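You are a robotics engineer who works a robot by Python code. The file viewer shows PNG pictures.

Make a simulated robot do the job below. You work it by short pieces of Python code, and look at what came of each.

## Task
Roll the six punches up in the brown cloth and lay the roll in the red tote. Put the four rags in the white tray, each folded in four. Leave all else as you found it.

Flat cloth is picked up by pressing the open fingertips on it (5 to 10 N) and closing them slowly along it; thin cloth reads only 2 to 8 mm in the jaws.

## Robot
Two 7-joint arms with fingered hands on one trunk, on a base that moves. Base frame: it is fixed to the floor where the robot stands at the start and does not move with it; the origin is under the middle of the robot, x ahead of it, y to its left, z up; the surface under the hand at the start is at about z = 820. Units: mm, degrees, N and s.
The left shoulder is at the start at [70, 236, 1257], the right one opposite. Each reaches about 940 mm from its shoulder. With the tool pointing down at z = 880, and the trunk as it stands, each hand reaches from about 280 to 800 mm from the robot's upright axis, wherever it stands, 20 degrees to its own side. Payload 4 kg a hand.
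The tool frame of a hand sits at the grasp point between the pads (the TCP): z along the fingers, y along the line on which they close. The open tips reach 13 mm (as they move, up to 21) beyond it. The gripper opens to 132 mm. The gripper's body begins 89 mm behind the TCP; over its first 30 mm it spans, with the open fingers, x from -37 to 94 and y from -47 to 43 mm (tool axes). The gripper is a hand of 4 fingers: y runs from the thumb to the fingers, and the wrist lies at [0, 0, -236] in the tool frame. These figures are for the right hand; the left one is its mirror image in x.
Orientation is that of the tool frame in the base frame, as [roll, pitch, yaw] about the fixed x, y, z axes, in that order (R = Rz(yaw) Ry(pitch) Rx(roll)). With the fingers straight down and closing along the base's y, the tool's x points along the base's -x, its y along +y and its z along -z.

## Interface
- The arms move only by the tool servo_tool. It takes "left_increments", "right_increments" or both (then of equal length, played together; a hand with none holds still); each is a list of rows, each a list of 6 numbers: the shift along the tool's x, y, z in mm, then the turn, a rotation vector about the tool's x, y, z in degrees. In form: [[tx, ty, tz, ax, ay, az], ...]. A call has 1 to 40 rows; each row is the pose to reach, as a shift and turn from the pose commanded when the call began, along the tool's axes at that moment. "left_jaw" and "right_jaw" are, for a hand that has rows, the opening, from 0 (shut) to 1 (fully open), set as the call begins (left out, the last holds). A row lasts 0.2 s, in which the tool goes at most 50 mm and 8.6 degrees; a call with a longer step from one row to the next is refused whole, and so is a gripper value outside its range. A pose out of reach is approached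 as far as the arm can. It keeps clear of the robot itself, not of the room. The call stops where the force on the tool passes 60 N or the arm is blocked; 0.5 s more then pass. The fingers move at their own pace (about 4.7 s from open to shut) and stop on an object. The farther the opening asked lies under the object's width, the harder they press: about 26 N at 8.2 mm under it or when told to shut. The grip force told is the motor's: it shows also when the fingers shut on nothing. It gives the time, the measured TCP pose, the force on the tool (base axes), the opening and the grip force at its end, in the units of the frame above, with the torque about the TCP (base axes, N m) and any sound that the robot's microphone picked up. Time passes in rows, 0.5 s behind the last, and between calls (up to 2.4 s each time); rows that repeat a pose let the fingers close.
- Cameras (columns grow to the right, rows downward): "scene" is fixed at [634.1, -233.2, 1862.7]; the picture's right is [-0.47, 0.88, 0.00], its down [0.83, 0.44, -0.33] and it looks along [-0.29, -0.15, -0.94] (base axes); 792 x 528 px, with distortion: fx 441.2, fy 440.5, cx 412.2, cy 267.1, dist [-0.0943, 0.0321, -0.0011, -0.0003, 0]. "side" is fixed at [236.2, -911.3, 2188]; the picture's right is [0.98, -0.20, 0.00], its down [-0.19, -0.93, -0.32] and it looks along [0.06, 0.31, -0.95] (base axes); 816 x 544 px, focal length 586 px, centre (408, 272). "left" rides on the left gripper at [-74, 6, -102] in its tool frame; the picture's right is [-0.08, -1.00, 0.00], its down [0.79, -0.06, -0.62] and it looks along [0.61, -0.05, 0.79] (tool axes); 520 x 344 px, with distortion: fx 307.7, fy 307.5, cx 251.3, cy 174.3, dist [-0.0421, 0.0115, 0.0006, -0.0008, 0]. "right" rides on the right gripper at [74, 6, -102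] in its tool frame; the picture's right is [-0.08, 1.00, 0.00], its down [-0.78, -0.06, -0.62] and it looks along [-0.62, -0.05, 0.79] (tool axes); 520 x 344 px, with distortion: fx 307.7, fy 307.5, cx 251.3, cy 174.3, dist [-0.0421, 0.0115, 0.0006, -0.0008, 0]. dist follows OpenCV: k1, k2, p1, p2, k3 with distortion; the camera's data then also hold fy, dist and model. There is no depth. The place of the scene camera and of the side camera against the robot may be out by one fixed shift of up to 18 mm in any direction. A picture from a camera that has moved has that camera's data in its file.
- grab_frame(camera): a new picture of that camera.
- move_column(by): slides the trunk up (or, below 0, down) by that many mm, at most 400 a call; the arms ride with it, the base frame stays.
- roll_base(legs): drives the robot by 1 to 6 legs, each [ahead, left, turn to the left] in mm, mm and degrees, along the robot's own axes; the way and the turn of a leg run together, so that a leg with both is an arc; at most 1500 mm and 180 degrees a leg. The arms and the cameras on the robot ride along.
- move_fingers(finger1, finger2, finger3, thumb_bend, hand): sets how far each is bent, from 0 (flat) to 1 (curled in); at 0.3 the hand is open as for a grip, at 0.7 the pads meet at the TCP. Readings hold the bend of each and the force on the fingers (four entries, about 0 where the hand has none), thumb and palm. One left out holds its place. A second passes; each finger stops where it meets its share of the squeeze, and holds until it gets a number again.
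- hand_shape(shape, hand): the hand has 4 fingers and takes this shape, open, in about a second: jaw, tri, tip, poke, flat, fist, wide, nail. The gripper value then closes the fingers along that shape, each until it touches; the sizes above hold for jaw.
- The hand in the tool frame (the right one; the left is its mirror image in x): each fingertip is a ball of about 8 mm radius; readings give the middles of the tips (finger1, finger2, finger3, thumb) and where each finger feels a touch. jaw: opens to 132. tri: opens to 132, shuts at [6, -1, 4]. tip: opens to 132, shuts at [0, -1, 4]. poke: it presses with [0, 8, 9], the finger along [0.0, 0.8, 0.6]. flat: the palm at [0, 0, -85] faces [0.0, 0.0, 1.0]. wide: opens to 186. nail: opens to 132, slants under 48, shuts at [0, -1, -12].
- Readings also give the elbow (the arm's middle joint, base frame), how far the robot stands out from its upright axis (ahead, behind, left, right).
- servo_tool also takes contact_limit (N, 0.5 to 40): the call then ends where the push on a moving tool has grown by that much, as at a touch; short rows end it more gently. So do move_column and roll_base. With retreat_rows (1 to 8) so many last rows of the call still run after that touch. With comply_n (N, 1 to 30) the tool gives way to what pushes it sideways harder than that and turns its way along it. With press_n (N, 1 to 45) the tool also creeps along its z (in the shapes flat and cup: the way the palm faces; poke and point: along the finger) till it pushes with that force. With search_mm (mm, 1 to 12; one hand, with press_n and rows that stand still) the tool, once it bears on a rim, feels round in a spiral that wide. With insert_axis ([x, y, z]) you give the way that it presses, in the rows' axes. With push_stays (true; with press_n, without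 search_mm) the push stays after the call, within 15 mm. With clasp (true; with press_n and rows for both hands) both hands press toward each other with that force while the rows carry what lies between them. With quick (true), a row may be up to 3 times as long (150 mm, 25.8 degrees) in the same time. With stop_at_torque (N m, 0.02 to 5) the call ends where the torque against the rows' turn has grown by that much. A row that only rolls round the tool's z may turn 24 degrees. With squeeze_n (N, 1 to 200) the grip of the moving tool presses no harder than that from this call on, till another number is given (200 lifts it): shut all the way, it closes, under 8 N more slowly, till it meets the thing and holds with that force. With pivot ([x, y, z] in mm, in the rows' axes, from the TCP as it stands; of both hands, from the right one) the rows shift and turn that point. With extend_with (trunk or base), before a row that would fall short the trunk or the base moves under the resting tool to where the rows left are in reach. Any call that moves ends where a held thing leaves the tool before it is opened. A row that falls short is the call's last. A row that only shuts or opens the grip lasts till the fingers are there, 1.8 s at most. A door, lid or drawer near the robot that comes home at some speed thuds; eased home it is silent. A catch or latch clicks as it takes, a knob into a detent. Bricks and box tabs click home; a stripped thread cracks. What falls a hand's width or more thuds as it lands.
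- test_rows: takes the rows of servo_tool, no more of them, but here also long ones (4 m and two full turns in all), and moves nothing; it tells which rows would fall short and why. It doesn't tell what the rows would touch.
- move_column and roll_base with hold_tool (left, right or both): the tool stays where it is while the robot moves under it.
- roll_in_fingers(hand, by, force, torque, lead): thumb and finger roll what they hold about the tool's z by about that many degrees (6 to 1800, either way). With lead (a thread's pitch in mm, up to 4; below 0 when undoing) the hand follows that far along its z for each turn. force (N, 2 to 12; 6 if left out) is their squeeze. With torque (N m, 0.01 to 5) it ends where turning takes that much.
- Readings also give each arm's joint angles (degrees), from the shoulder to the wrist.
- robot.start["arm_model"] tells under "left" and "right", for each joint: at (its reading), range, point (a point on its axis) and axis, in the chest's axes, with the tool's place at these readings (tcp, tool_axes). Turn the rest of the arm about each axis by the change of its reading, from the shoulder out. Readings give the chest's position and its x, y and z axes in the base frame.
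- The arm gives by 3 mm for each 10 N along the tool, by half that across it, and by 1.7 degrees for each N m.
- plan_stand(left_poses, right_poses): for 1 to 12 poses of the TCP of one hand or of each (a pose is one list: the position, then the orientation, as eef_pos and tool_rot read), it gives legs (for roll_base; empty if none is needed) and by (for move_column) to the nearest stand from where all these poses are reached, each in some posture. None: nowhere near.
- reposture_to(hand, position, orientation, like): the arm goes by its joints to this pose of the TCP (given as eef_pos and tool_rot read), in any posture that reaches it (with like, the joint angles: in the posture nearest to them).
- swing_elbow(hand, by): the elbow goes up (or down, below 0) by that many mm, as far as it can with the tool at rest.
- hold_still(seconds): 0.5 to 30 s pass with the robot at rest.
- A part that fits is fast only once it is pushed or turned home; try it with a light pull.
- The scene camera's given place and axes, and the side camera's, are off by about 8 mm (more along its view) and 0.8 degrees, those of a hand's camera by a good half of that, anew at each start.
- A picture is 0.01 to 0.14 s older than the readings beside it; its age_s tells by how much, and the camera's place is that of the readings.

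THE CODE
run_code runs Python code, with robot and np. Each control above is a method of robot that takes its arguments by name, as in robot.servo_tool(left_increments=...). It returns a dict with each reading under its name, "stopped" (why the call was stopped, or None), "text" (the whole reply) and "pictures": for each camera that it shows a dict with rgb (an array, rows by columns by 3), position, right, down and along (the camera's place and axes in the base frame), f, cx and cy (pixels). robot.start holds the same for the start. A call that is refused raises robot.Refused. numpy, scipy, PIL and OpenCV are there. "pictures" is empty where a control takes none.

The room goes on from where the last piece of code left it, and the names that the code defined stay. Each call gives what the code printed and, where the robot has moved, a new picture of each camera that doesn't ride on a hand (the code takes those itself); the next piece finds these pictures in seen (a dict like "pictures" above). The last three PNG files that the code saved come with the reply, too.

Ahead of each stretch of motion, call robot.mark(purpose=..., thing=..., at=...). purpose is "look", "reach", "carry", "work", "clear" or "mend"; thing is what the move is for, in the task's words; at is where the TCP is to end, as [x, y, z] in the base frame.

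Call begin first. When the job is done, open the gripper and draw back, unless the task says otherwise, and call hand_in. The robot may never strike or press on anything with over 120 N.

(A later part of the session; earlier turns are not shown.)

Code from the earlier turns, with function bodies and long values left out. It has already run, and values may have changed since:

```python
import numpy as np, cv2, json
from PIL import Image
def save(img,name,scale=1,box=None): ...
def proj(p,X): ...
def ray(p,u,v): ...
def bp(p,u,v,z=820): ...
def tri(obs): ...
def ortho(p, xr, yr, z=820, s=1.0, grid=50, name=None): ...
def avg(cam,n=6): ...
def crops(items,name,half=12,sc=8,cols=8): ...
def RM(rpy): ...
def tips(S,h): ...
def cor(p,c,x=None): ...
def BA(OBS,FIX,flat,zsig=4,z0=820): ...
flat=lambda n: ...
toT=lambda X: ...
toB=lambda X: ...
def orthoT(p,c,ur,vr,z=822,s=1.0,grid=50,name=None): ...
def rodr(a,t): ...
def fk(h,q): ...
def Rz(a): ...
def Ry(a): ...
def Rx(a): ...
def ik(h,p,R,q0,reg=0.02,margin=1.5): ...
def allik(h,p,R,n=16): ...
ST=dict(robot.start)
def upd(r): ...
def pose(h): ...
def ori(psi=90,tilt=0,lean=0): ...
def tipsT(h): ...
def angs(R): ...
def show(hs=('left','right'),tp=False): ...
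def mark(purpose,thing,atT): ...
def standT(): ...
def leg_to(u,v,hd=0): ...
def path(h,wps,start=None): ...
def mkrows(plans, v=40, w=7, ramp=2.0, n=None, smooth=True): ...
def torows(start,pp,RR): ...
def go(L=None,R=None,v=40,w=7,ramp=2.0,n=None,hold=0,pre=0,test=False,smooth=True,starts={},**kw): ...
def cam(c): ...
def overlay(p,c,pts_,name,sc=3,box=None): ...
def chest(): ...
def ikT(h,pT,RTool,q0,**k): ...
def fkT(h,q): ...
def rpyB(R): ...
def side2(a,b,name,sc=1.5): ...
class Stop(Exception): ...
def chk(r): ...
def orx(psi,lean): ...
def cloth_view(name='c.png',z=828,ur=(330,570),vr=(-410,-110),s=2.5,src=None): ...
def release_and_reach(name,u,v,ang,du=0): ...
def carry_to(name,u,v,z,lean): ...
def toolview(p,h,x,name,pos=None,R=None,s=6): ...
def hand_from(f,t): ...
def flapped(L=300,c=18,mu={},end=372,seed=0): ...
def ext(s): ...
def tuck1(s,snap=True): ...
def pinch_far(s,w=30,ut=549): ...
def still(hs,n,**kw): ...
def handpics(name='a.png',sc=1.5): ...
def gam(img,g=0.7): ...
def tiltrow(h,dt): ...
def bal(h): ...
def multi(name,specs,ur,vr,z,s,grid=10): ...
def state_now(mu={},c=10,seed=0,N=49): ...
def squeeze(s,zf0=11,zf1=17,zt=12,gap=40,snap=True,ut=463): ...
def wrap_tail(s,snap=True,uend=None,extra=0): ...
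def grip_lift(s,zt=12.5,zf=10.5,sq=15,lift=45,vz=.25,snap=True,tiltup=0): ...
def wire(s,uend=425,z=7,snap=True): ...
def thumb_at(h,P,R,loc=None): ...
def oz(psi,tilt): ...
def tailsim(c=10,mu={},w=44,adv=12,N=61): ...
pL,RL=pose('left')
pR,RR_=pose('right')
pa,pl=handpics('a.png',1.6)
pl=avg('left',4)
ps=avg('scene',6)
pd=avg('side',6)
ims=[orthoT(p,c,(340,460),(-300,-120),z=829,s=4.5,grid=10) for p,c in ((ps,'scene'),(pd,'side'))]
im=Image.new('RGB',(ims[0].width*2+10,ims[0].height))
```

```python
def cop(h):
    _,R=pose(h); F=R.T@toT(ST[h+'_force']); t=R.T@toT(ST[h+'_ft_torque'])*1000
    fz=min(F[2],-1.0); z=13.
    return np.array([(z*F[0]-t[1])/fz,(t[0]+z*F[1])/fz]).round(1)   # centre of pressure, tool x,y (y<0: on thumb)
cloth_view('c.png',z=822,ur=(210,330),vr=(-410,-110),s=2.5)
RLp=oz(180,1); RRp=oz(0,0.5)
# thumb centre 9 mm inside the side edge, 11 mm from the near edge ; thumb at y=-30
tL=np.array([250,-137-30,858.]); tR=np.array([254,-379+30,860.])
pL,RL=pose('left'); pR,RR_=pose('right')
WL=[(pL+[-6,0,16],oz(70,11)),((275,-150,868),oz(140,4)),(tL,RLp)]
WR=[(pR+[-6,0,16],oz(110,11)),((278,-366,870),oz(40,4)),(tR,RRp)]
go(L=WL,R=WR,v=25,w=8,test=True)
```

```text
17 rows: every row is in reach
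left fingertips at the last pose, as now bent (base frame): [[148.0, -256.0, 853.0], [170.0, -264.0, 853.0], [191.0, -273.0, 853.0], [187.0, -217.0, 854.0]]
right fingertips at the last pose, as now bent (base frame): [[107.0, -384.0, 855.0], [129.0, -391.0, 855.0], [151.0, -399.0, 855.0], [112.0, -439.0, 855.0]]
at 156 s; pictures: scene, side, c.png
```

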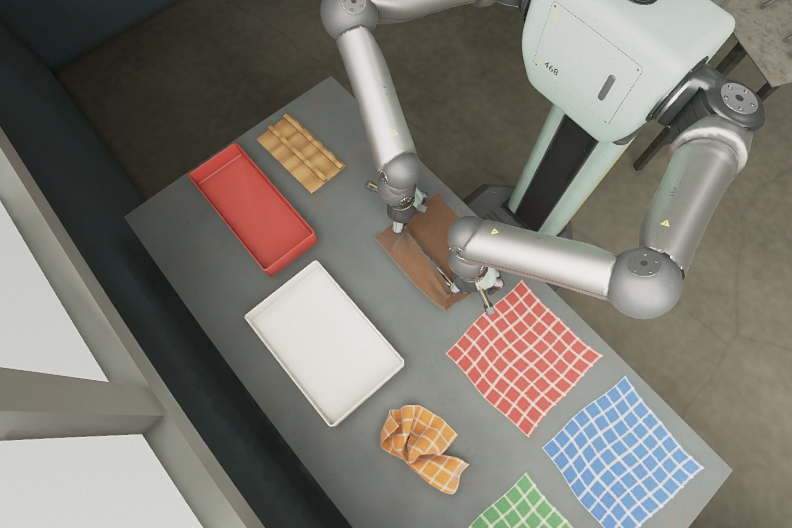

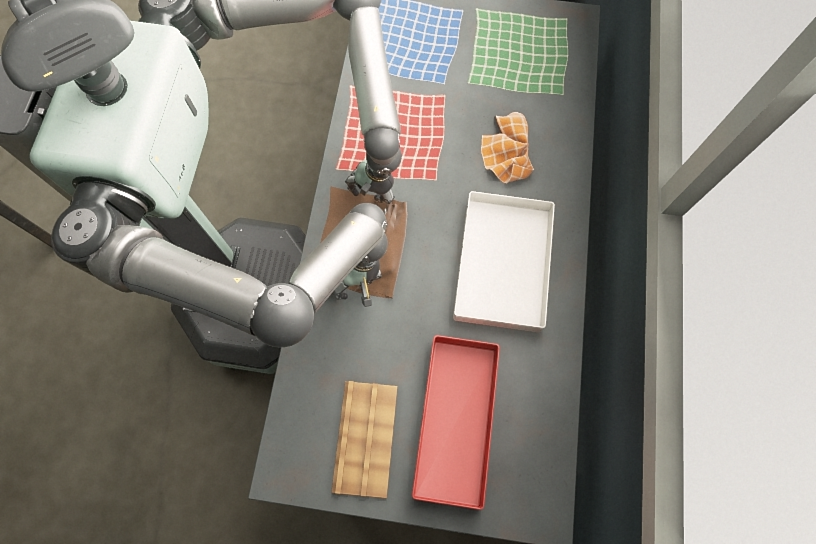

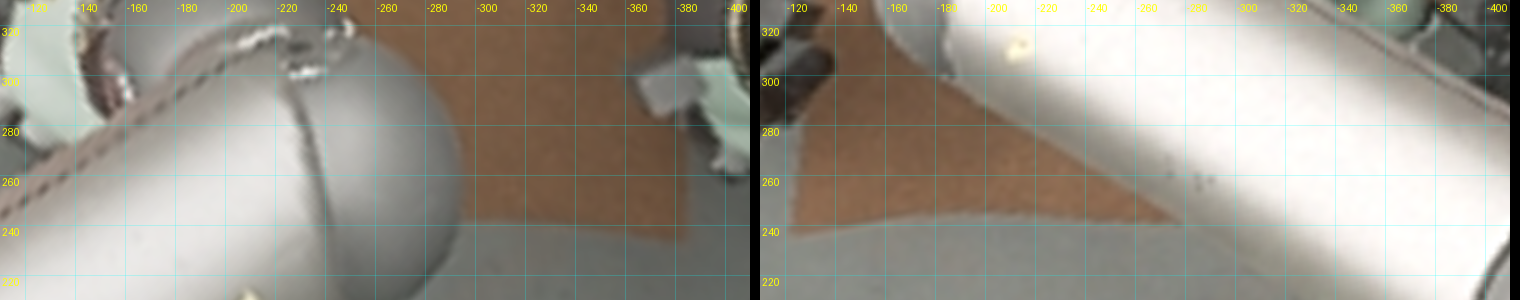

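```python
RLp=oz(183,1); RRp=oz(-2,0.5)
tL=np.array([253,-161,855.]); tR=np.array([250,-346,857.])
WL=[(pL+[-6,0,16],oz(70,11)),((275,-150,866),oz(140,4)),(tL,RLp)]
WR=[(pR+[-6,0,16],oz(110,11)),((275,-364,868),oz(40,4)),(tR,RRp)]
mark('reach','near corners of the brown cloth',tL-[0,0,23])
chk(go(L=WL,R=WR,v=25,w=8,left_jaw=0.33,right_jaw=0.33))
show(tp=True)
pa,pl=handpics('a.png',1.6)
multi('m.png',[(pa,'right'),(pl,'left')],(210,400),(-410,-100),822,2.8)
```

```text
left T [ 252.9 -160.1  854.2] psi,tilt,lean [-177.    -0.    -0.9] F [0.3 0.  0.1] w 43.9 g 0.0 ff [0.0, 0.0, 0.1, 0.1, 0.0, 0.0] q [  91.   27. -111.  128.  -72.  -12.  102.]
   tips [[-22.8, 29.5, 5.7], [-0.1, 29.1, 5.7], [22.2, 30.3, 4.9], [0.2, -30.9, 4.1]] bend [0.57, 0.57, 0.57, 0.57] T [[231.7, -190.8, 849.0], [254.3, -189.3, 849.0], [276.6, -189.3, 849.8], [251.5, -129.3, 849.6]]
right T [ 250.  -345.7  856.3] psi,tilt,lean [-1.8  0.1  0.5] F [ 0.  -0.1 -0.4] w 42.5 g 0.1 ff [0.1, 0.0, 0.0, 0.0, 0.0, 0.0] q [  93.   24. -112.  127.  -71.  -11.  102.]
   tips [[23.4, 29.2, 5.0], [0.0, 29.4, 5.1], [-22.2, 30.2, 4.8], [0.2, -31.5, 4.1]] bend [0.57, 0.57, 0.57, 0.57] T [[227.5, -315.7, 851.6], [250.9, -316.2, 851.5], [273.1, -316.1, 851.7], [248.8, -377.1, 851.9]]
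t 159.9 stopped None []
at 160 s; pictures: scene, side, a.png, m.png
```

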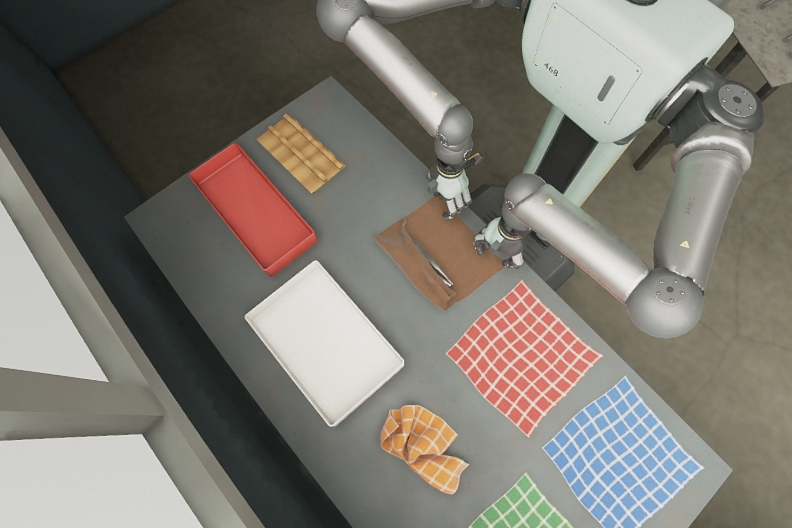

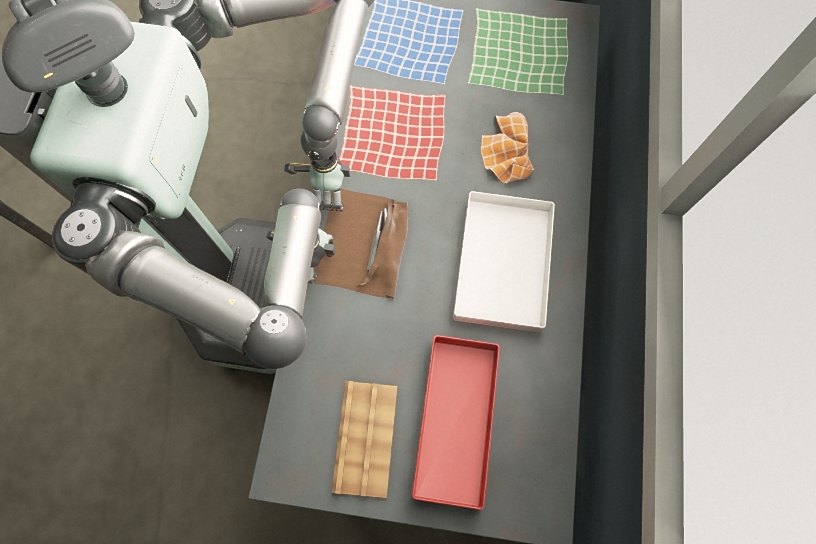

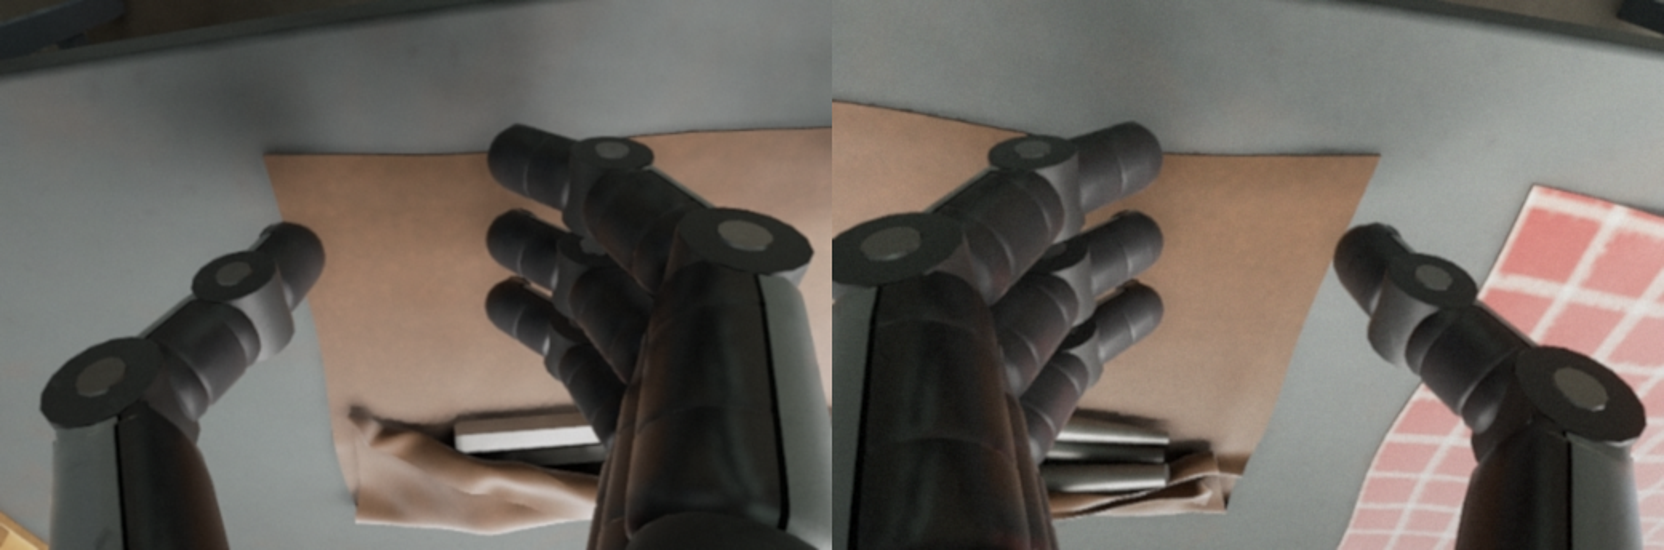

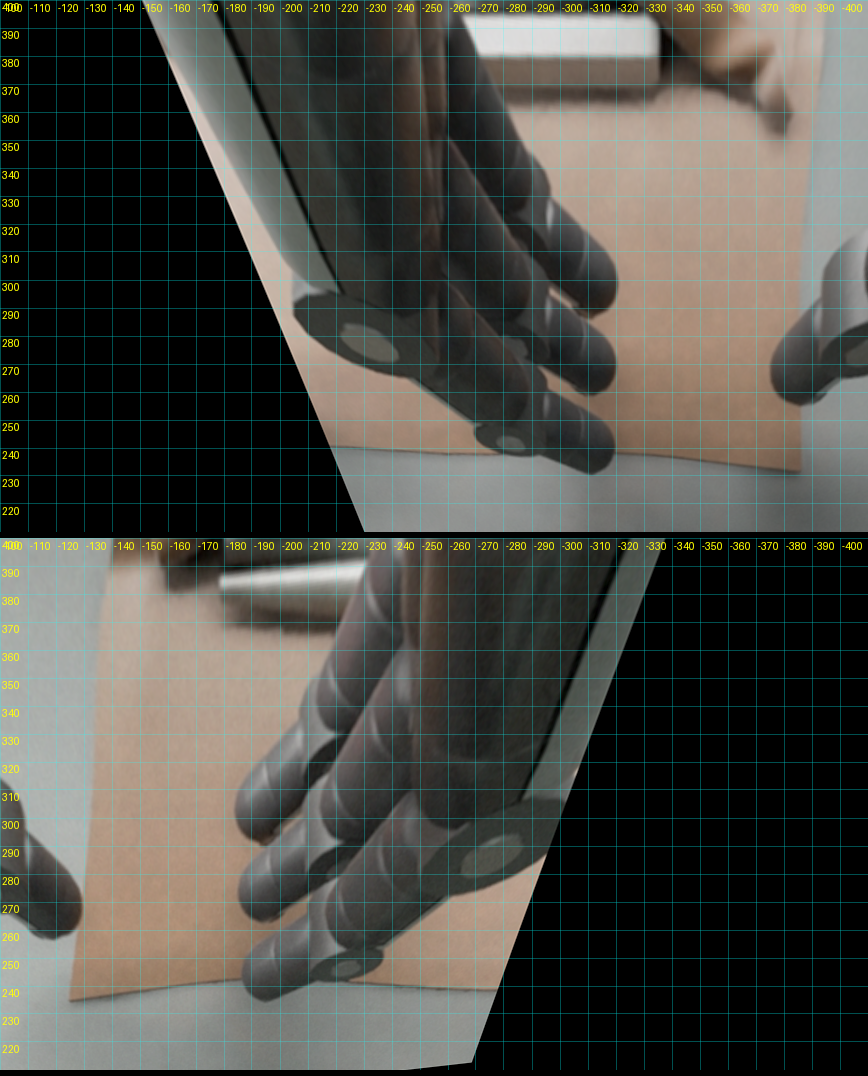

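```python
chk(go(L=[((253,-164.5,833),RLp)],R=[((249.5,-346,835.5),RRp)],v=10,ramp=1))
chk(still(['left','right'],4,press_n=9))
show(tp=True); print(cop('left'),cop('right'))
pa,pl=handpics('a.png',1.6)
```

```text
left T [ 252.5 -164.6  833.3] psi,tilt,lean [-176.9   -0.1   -0.6] F [0.6 0.3 7.2] w 44.2 g 0.0 ff [0.0, 0.1, 0.0, 0.1, 0.0, 0.0] q [  89.   26. -112.  125.  -71.  -14.  100.]
   tips [[-22.8, 29.5, 5.7], [-0.1, 29.1, 5.7], [22.2, 30.3, 4.9], [0.9, -30.7, 2.6]] bend [0.57, 0.57, 0.57, 0.56] T [[231.3, -195.4, 827.9], [254.0, -193.7, 827.9], [276.3, -193.7, 828.8], [251.7, -133.9, 830.4]]
right T [ 249.7 -346.2  835. ] psi,tilt,lean [-2.1 -0.1  0.1] F [ 0.1 -0.3  9.6] w 43.9 g 0.0 ff [0.7, 0.0, 0.1, 0.0, 0.0, 0.0] q [  90.   23. -114.  125.  -70.  -13.  101.]
   tips [[23.4, 29.2, 5.0], [0.6, 29.6, 4.9], [-22.2, 30.2, 4.8], [0.1, -31.7, 3.6]] bend [0.57, 0.57, 0.57, 0.57] T [[227.4, -316.1, 830.0], [250.2, -316.6, 830.2], [273.0, -316.8, 830.3], [248.5, -377.8, 831.3]]
t 162.1 stopped None []
[ -0.9 -22.9] [ -1.8 -10.1]
at 162 s; pictures: scene, side, a.png
```

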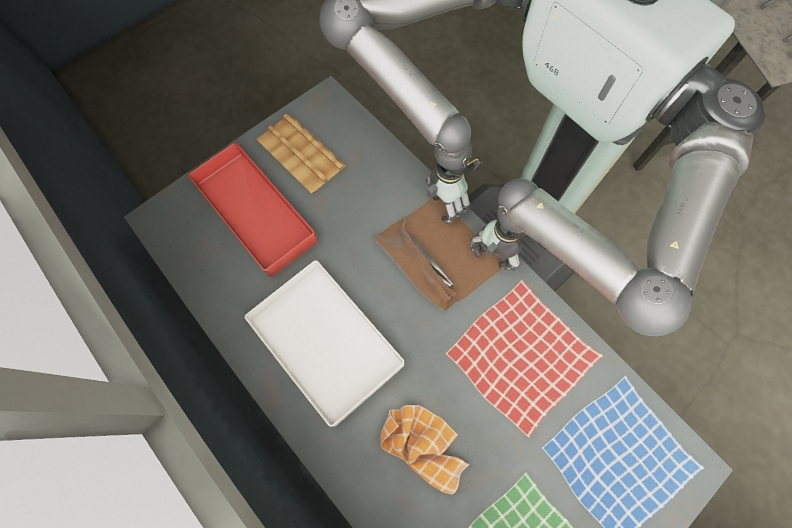

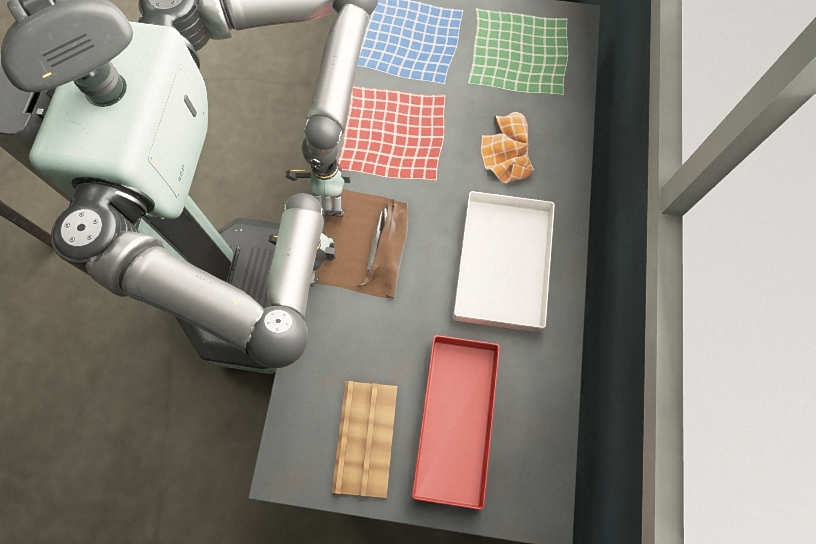

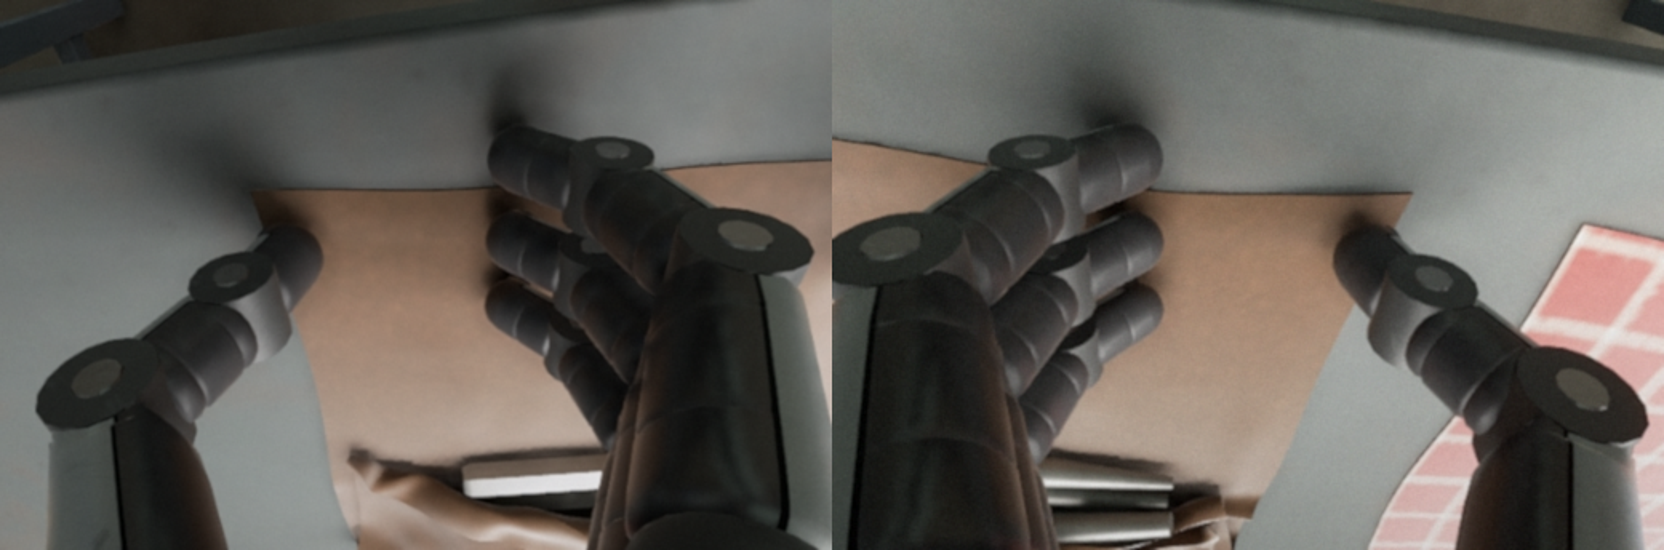

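```python
def close_rows(dx,tot=20.5,n=8,hold=3,sgn=1):
    return [[0,sgn*tot*min(i+1,n)/n,0,dx,0,0] for i in range(n+hold)]
chk(upd(robot.servo_tool(left_increments=close_rows(0.9),right_increments=close_rows(0.3),left_jaw=0,right_jaw=0,press_n=9,squeeze_n=9)))
show(tp=True); print(cop('left'),cop('right'))
for h in ('left','right'): t=np.array(ST[h+'_fingertips']); print(h,np.linalg.norm(t[1]-t[3]).round(1))
pa,pl=handpics('a.png',1.6)
```

```text
left T [ 254.1 -185.9  834.3] psi,tilt,lean [-177.     0.1   -0.1] F [-0.8 -0.7 10.7] w 0.0 g 8.6 ff [0.0, 0.0, 0.0, 0.0, 0.0, 0.0] q [  88.   22. -111.  122.  -72.  -13.  102.]
   tips [[-22.5, -0.5, 5.1], [-0.3, 8.1, 5.8], [23.4, 1.1, 4.9], [0.0, -10.0, 4.1]] bend [0.73, 0.69, 0.72, 0.7] T [[231.6, -186.6, 829.2], [254.2, -194.0, 828.5], [277.5, -185.8, 829.4], [253.6, -175.9, 830.2]]
right T [ 250.3 -324.9  836.1] psi,tilt,lean [-2.1 -0.2  0.1] F [-0.4  1.   9.4] w 0.0 g 7.6 ff [0.0, 0.0, 0.1, 0.0, 0.1, 0.1] q [  90.   20. -112.  123.  -71.  -13.  103.]
   tips [[23.3, 0.4, 4.1], [-0.5, 8.0, 6.4], [-23.2, 5.3, 6.9], [-0.3, -10.8, 4.5]] bend [0.73, 0.7, 0.71, 0.7] T [[227.0, -323.7, 831.9], [251.1, -316.9, 829.7], [273.7, -320.5, 829.3], [250.2, -335.7, 831.6]]
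t 164.8 stopped None []
[0.7 1.2] [4.  7.1]
left 18.2
right 18.9
at 165 s; pictures: scene, side, a.png
```

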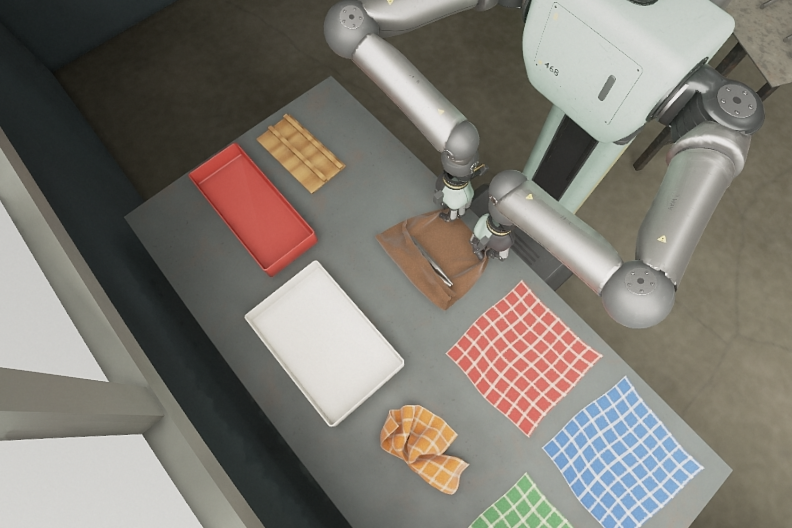

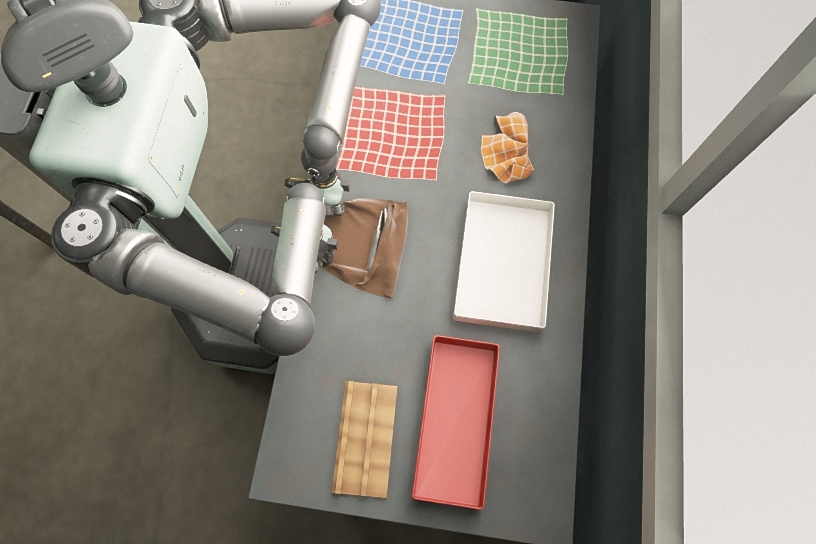

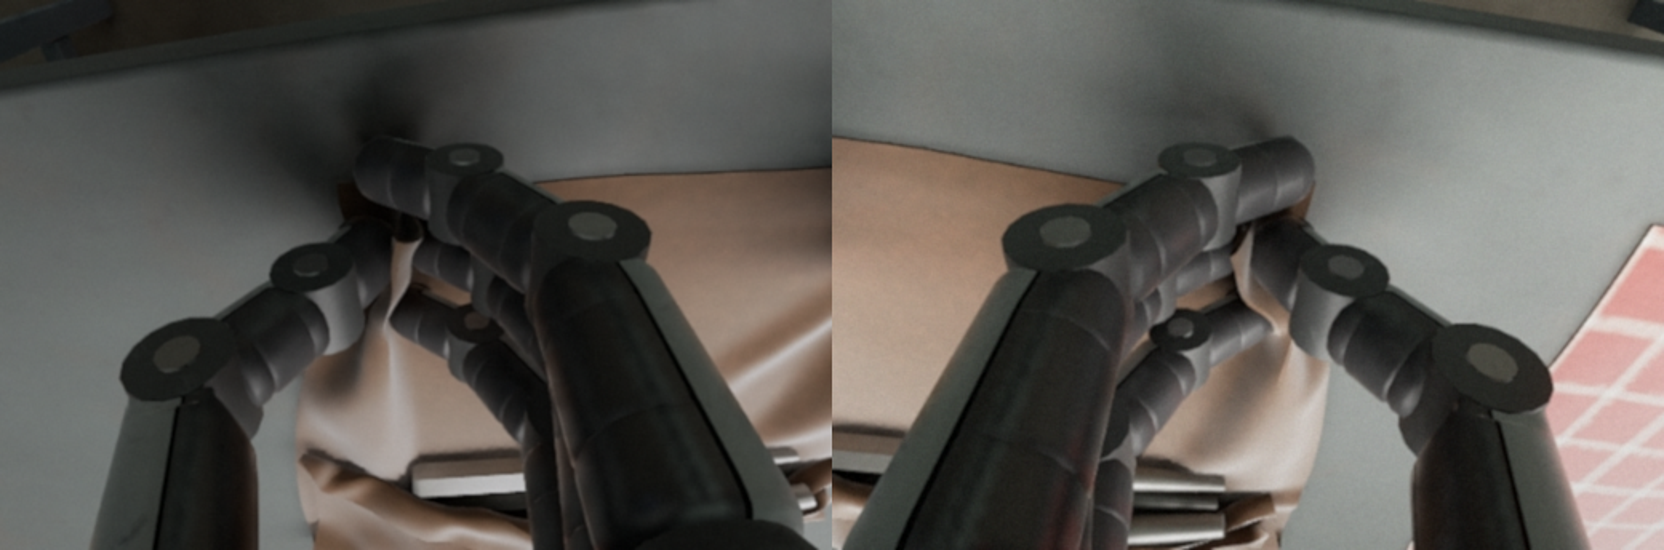

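```python
def tl(R,t): return Ry(t)@R
RL0=oz(181,0); RR0=oz(-1,0)
arc=[(259,852,2),(283,890,8),(325,922,15),(380,932,20)]
WL=[((u+1,-185,z),tl(RL0,t)) for u,z,t in arc]; WR=[((u-1,-326,z+2),tl(RR0,t)) for u,z,t in arc]
go(L=WL,R=WR,v=16,w=5,test=True)
mark('work','tail of the brown cloth',(490,-185,840))
chk(go(L=WL,R=WR,v=16,w=5,left_jaw=0,right_jaw=0,squeeze_n=14))
show(tp=True)
pa,pl=handpics('a.png',1.6); cloth_view('c.png',z=830,ur=(300,520),vr=(-410,-110),s=2.5)
```

```text
13 rows: every row is in reach
left fingertips at the last pose, as now bent (base frame): [[276.0, -291.0, 932.0], [291.0, -311.0, 921.0], [315.0, -308.0, 915.0], [297.0, -294.0, 923.0]]
right fingertips at the last pose, as now bent (base frame): [[223.0, -433.0, 935.0], [247.0, -428.0, 924.0], [264.0, -445.0, 918.0], [241.0, -445.0, 926.0]]
left T [ 381.5 -184.6  927.4] psi,tilt,lean [-179.1   19.9    0.1] F [-0.1 -0.4 -0.2] w 0.0 g 14.2 ff [0.0, 0.0, 0.0, 0.0, 0.0, 0.1] q [ 105.   12. -120.   86.  -71.   35.   72.]
   tips [[-22.5, -6.5, 1.4], [-0.3, 10.4, 7.6], [23.4, -5.7, 2.4], [0.4, -7.6, 3.0]] bend [0.76, 0.68, 0.76, 0.7] T [[359.8, -178.5, 933.8], [378.8, -195.0, 920.3], [402.6, -178.5, 917.2], [380.7, -177.0, 924.5]]
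right T [ 379.3 -326.7  929.9] psi,tilt,lean [-1.3 19.8 -0.1] F [-0.3  0.5 -0.6] w 0.0 g 14.1 ff [0.0, 0.0, 0.0, 0.1, 0.0, 0.0] q [ 106.   11. -121.   86.  -70.   36.   73.]
   tips [[22.5, -7.2, 1.8], [0.0, 10.2, 6.8], [-22.9, -4.4, 1.2], [-0.7, -5.8, 1.8]] bend [0.76, 0.68, 0.75, 0.72] T [[357.4, -333.4, 935.9], [377.2, -316.6, 923.4], [400.3, -331.7, 921.1], [379.2, -332.6, 928.0]]
t 168.4 stopped None []
at 168 s; pictures: scene, side, a.png, c.png
```

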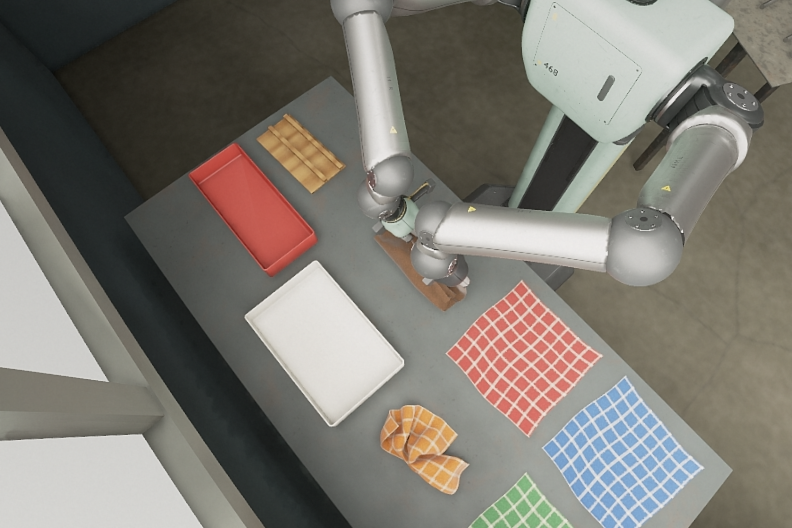

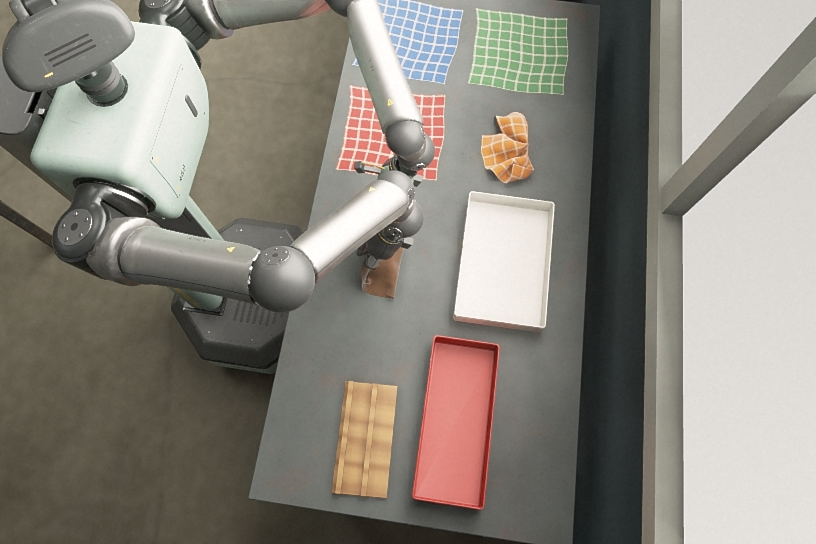

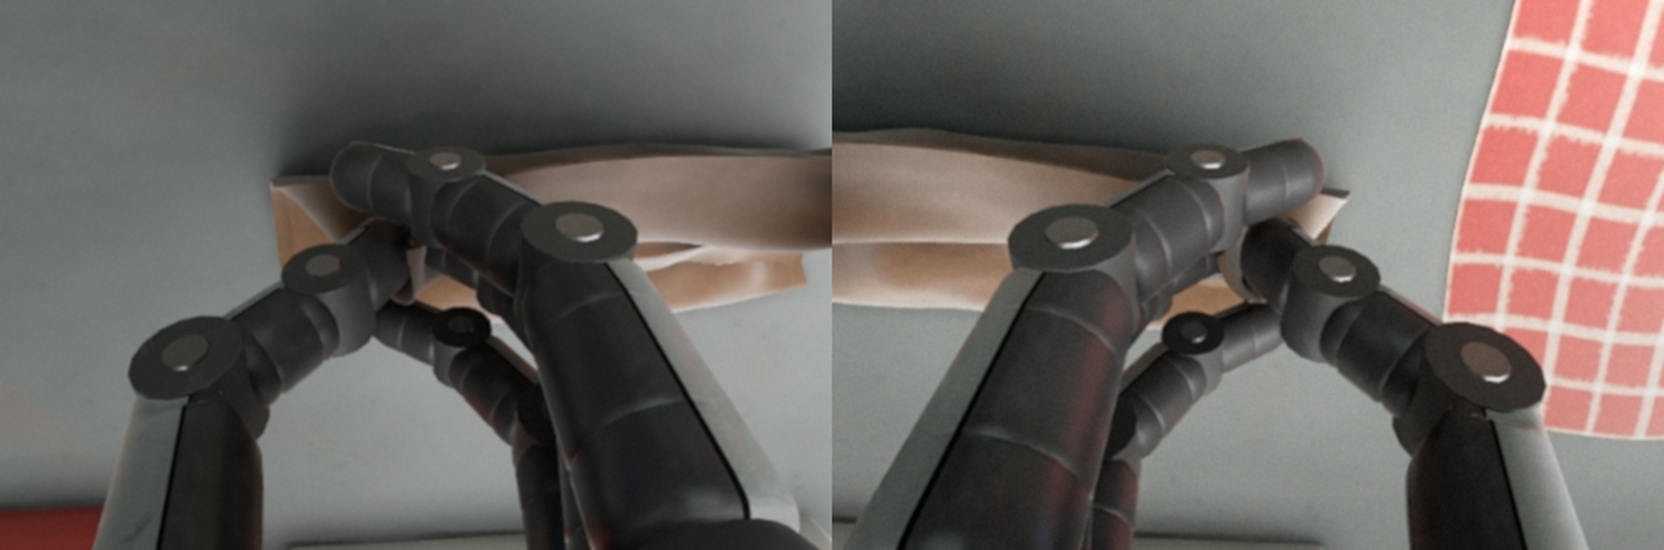

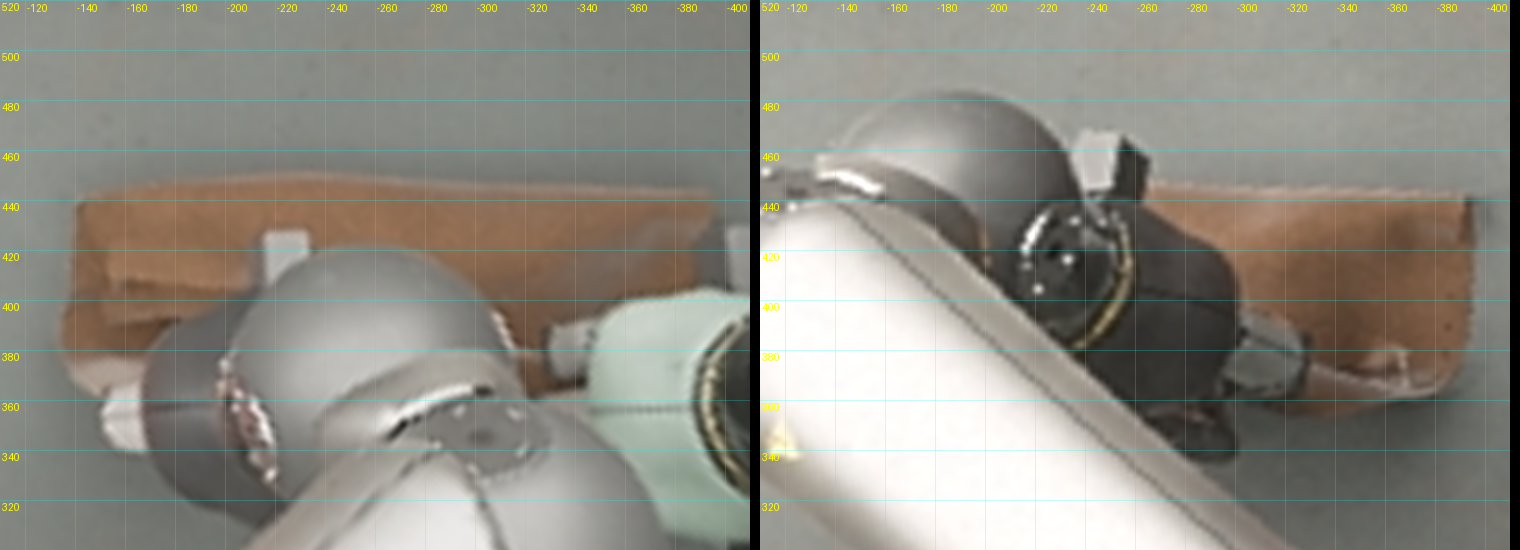

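```python
arc=[(425,915,20),(460,885,16),(480,860,12),(490,843,10)]
WL=[((u+1,-184,z),tl(RL0,t)) for u,z,t in arc]; WR=[((u-1,-327,z+2),tl(RR0,t)) for u,z,t in arc]
go(L=WL,R=WR,v=[14,12,7,5],w=4,test=True)
chk(go(L=WL,R=WR,v=[14,12,7,5],w=4))
show(tp=True)
pa,pl=handpics('a.png',1.6); cloth_view('c.png',z=830,ur=(340,560),vr=(-410,-110),s=2.5)
```

```text
18 rows: every row is in reach
left fingertips at the last pose, as now bent (base frame): [[379.0, -325.0, 845.0], [394.0, -348.0, 835.0], [422.0, -340.0, 836.0], [400.0, -332.0, 839.0]]
right fingertips at the last pose, as now bent (base frame): [[324.0, -473.0, 846.0], [351.0, -464.0, 837.0], [368.0, -486.0, 838.0], [346.0, -479.0, 842.0]]
left T [ 490.7 -183.8  842.4] psi,tilt,lean [-179.    10.4    0. ] F [-0.7 -0.8  0.5] w 0.0 g 14.2 ff [0.0, 0.0, 0.0, 0.0, 0.0, 0.1] q [  92.    3. -122.   56.  -70.   27.   56.]
   tips [[-22.5, -6.5, 1.4], [0.4, 11.2, 6.9], [23.4, -5.7, 2.4], [0.0, -6.6, 1.6]] bend [0.76, 0.68, 0.76, 0.71] T [[468.2, -177.6, 845.1], [490.0, -194.9, 835.5], [513.1, -177.7, 835.8], [490.3, -177.2, 840.8]]
right T [ 488.7 -327.2  843.8] psi,tilt,lean [-0.8 10.4  0. ] F [-1.   0.5  0.2] w 0.0 g 13.8 ff [0.1, 0.1, 0.0, 0.1, 0.1, 0.0] q [  95.    1. -128.   58.  -64.   32.   60.]
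   tips [[22.5, -7.2, 1.8], [0.0, 10.2, 6.8], [-22.9, -4.4, 1.2], [-0.7, -5.8, 1.8]] bend [0.76, 0.68, 0.75, 0.72] T [[466.2, -334.1, 846.1], [487.6, -317.0, 837.1], [511.0, -331.9, 838.5], [489.0, -333.0, 841.9]]
t 172.9 stopped None []
at 173 s; pictures: scene, side, a.png, c.png
```

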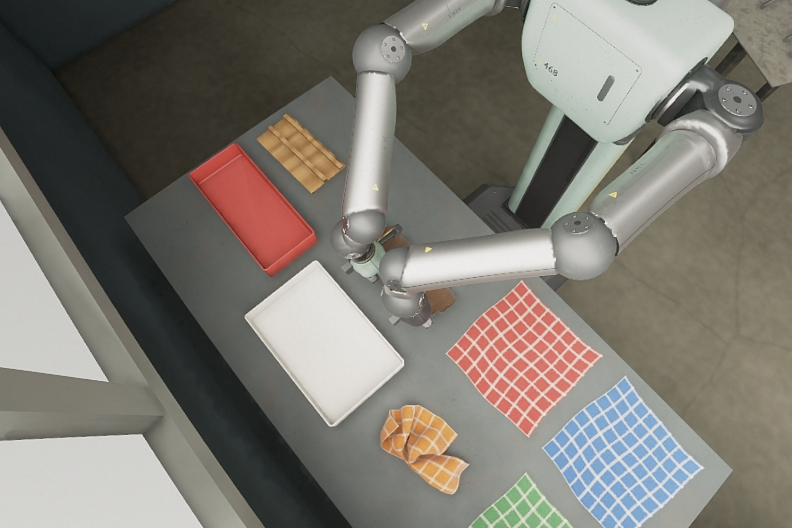

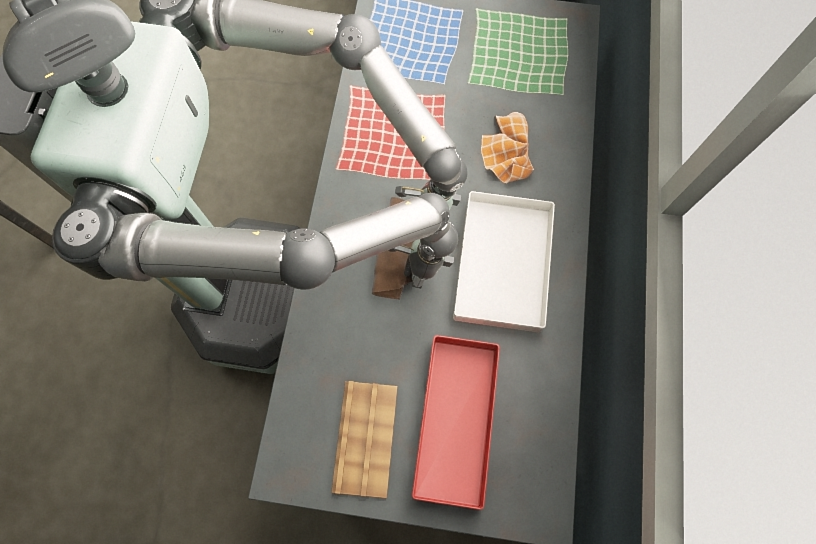

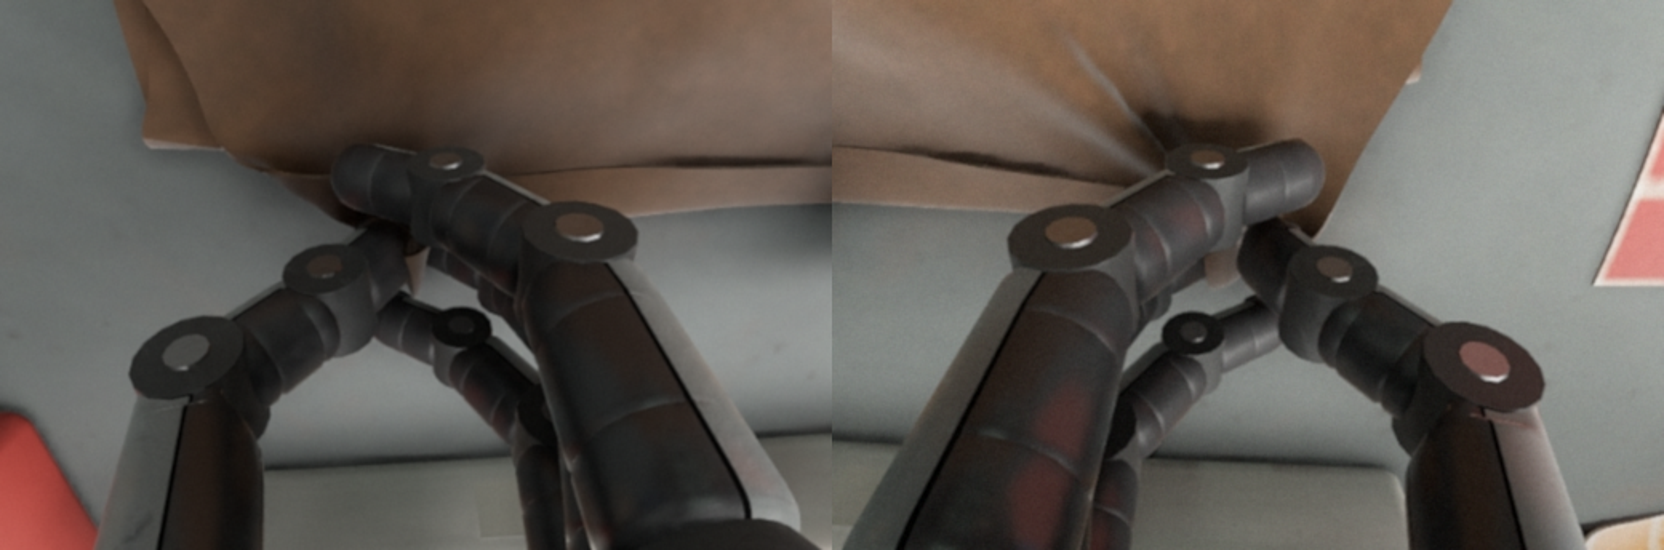

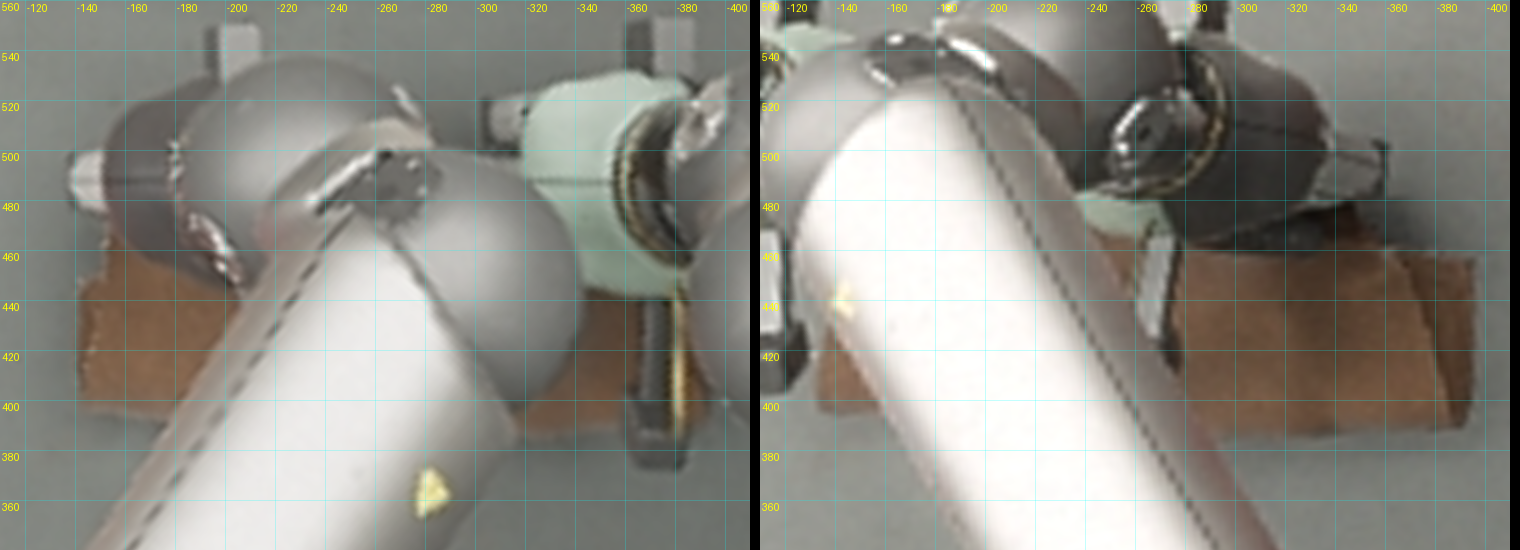

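```python
pL,RL=pose('left'); pR,RR_=pose('right')
WL=[(pL+[4,14,1],RL),(pL+[8,26,20],tl(RL0,8)),((470,-152,892),oz(135,2)),((422,-155,880),oz(90,0))]
WR=[(pR+[4,-14,1],RR_),(pR+[8,-28,20],tl(RR0,8)),((470,-366,894),oz(45,2)),((421,-370,882),oz(90,0))]
go(L=WL,R=WR,v=[3.5,9,25,25],w=8,ramp=1,test=True)
mark('reach','ends of the roll',(422,-157,833))
chk(go(L=WL,R=WR,v=[3.5,9,25,25],w=8,ramp=1,left_jaw=0.62,right_jaw=0.62))
show(tp=True)
pa,pl=handpics('a.png',1.6); cloth_view('c.png',z=830,ur=(340,560),vr=(-410,-110),s=2.5)
multi('m.png',[(pa,'right'),(pl,'left')],(360,520),(-410,-110),828,3.0)
```

```text
20 rows: every row is in reach
left fingertips at the last pose, as now bent (base frame): [[358.0, -270.0, 878.0], [333.0, -285.0, 873.0], [341.0, -312.0, 878.0], [349.0, -291.0, 878.0]]
right fingertips at the last pose, as now bent (base frame): [[270.0, -515.0, 880.0], [261.0, -487.0, 875.0], [283.0, -471.0, 880.0], [276.0, -493.0, 880.0]]
left T [ 421.  -155.1  879.5] psi,tilt,lean [90.1 -0.2 -0.1] F [ 0.  -0.1 -0.2] w 79.9 g 0.1 ff [0.1, 0.0, 0.0, 0.1, 0.0, 0.0] q [ 107.   18. -128.   99.  -56.   11.  -10.]
   tips [[-22.8, 49.5, 4.8], [0.2, 49.3, 5.2], [22.4, 48.4, 5.0], [0.0, -51.2, 2.6]] bend [0.45, 0.45, 0.45, 0.46] T [[371.5, -132.4, 874.5], [371.8, -155.4, 874.1], [372.7, -177.6, 874.4], [472.3, -155.1, 877.1]]
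right T [ 420.2 -369.9  881.8] psi,tilt,lean [90.2  0.  -0. ] F [-0.   0.1 -0.2] w 81.3 g 0.0 ff [0.0, 0.0, 0.0, 0.0, 0.0, 0.1] q [ 108.   18. -128.   99.  -56.   11.  -12.]
   tips [[22.3, 48.2, 5.5], [0.5, 49.5, 4.9], [-23.7, 49.1, 6.6], [0.6, -50.5, 4.4]] bend [0.46, 0.45, 0.45, 0.46] T [[372.1, -392.4, 876.3], [370.8, -370.6, 876.9], [371.1, -346.4, 875.2], [470.8, -370.3, 877.4]]
t 177.4 stopped None []
at 177 s; pictures: scene, side, a.png, c.png, m.png
```

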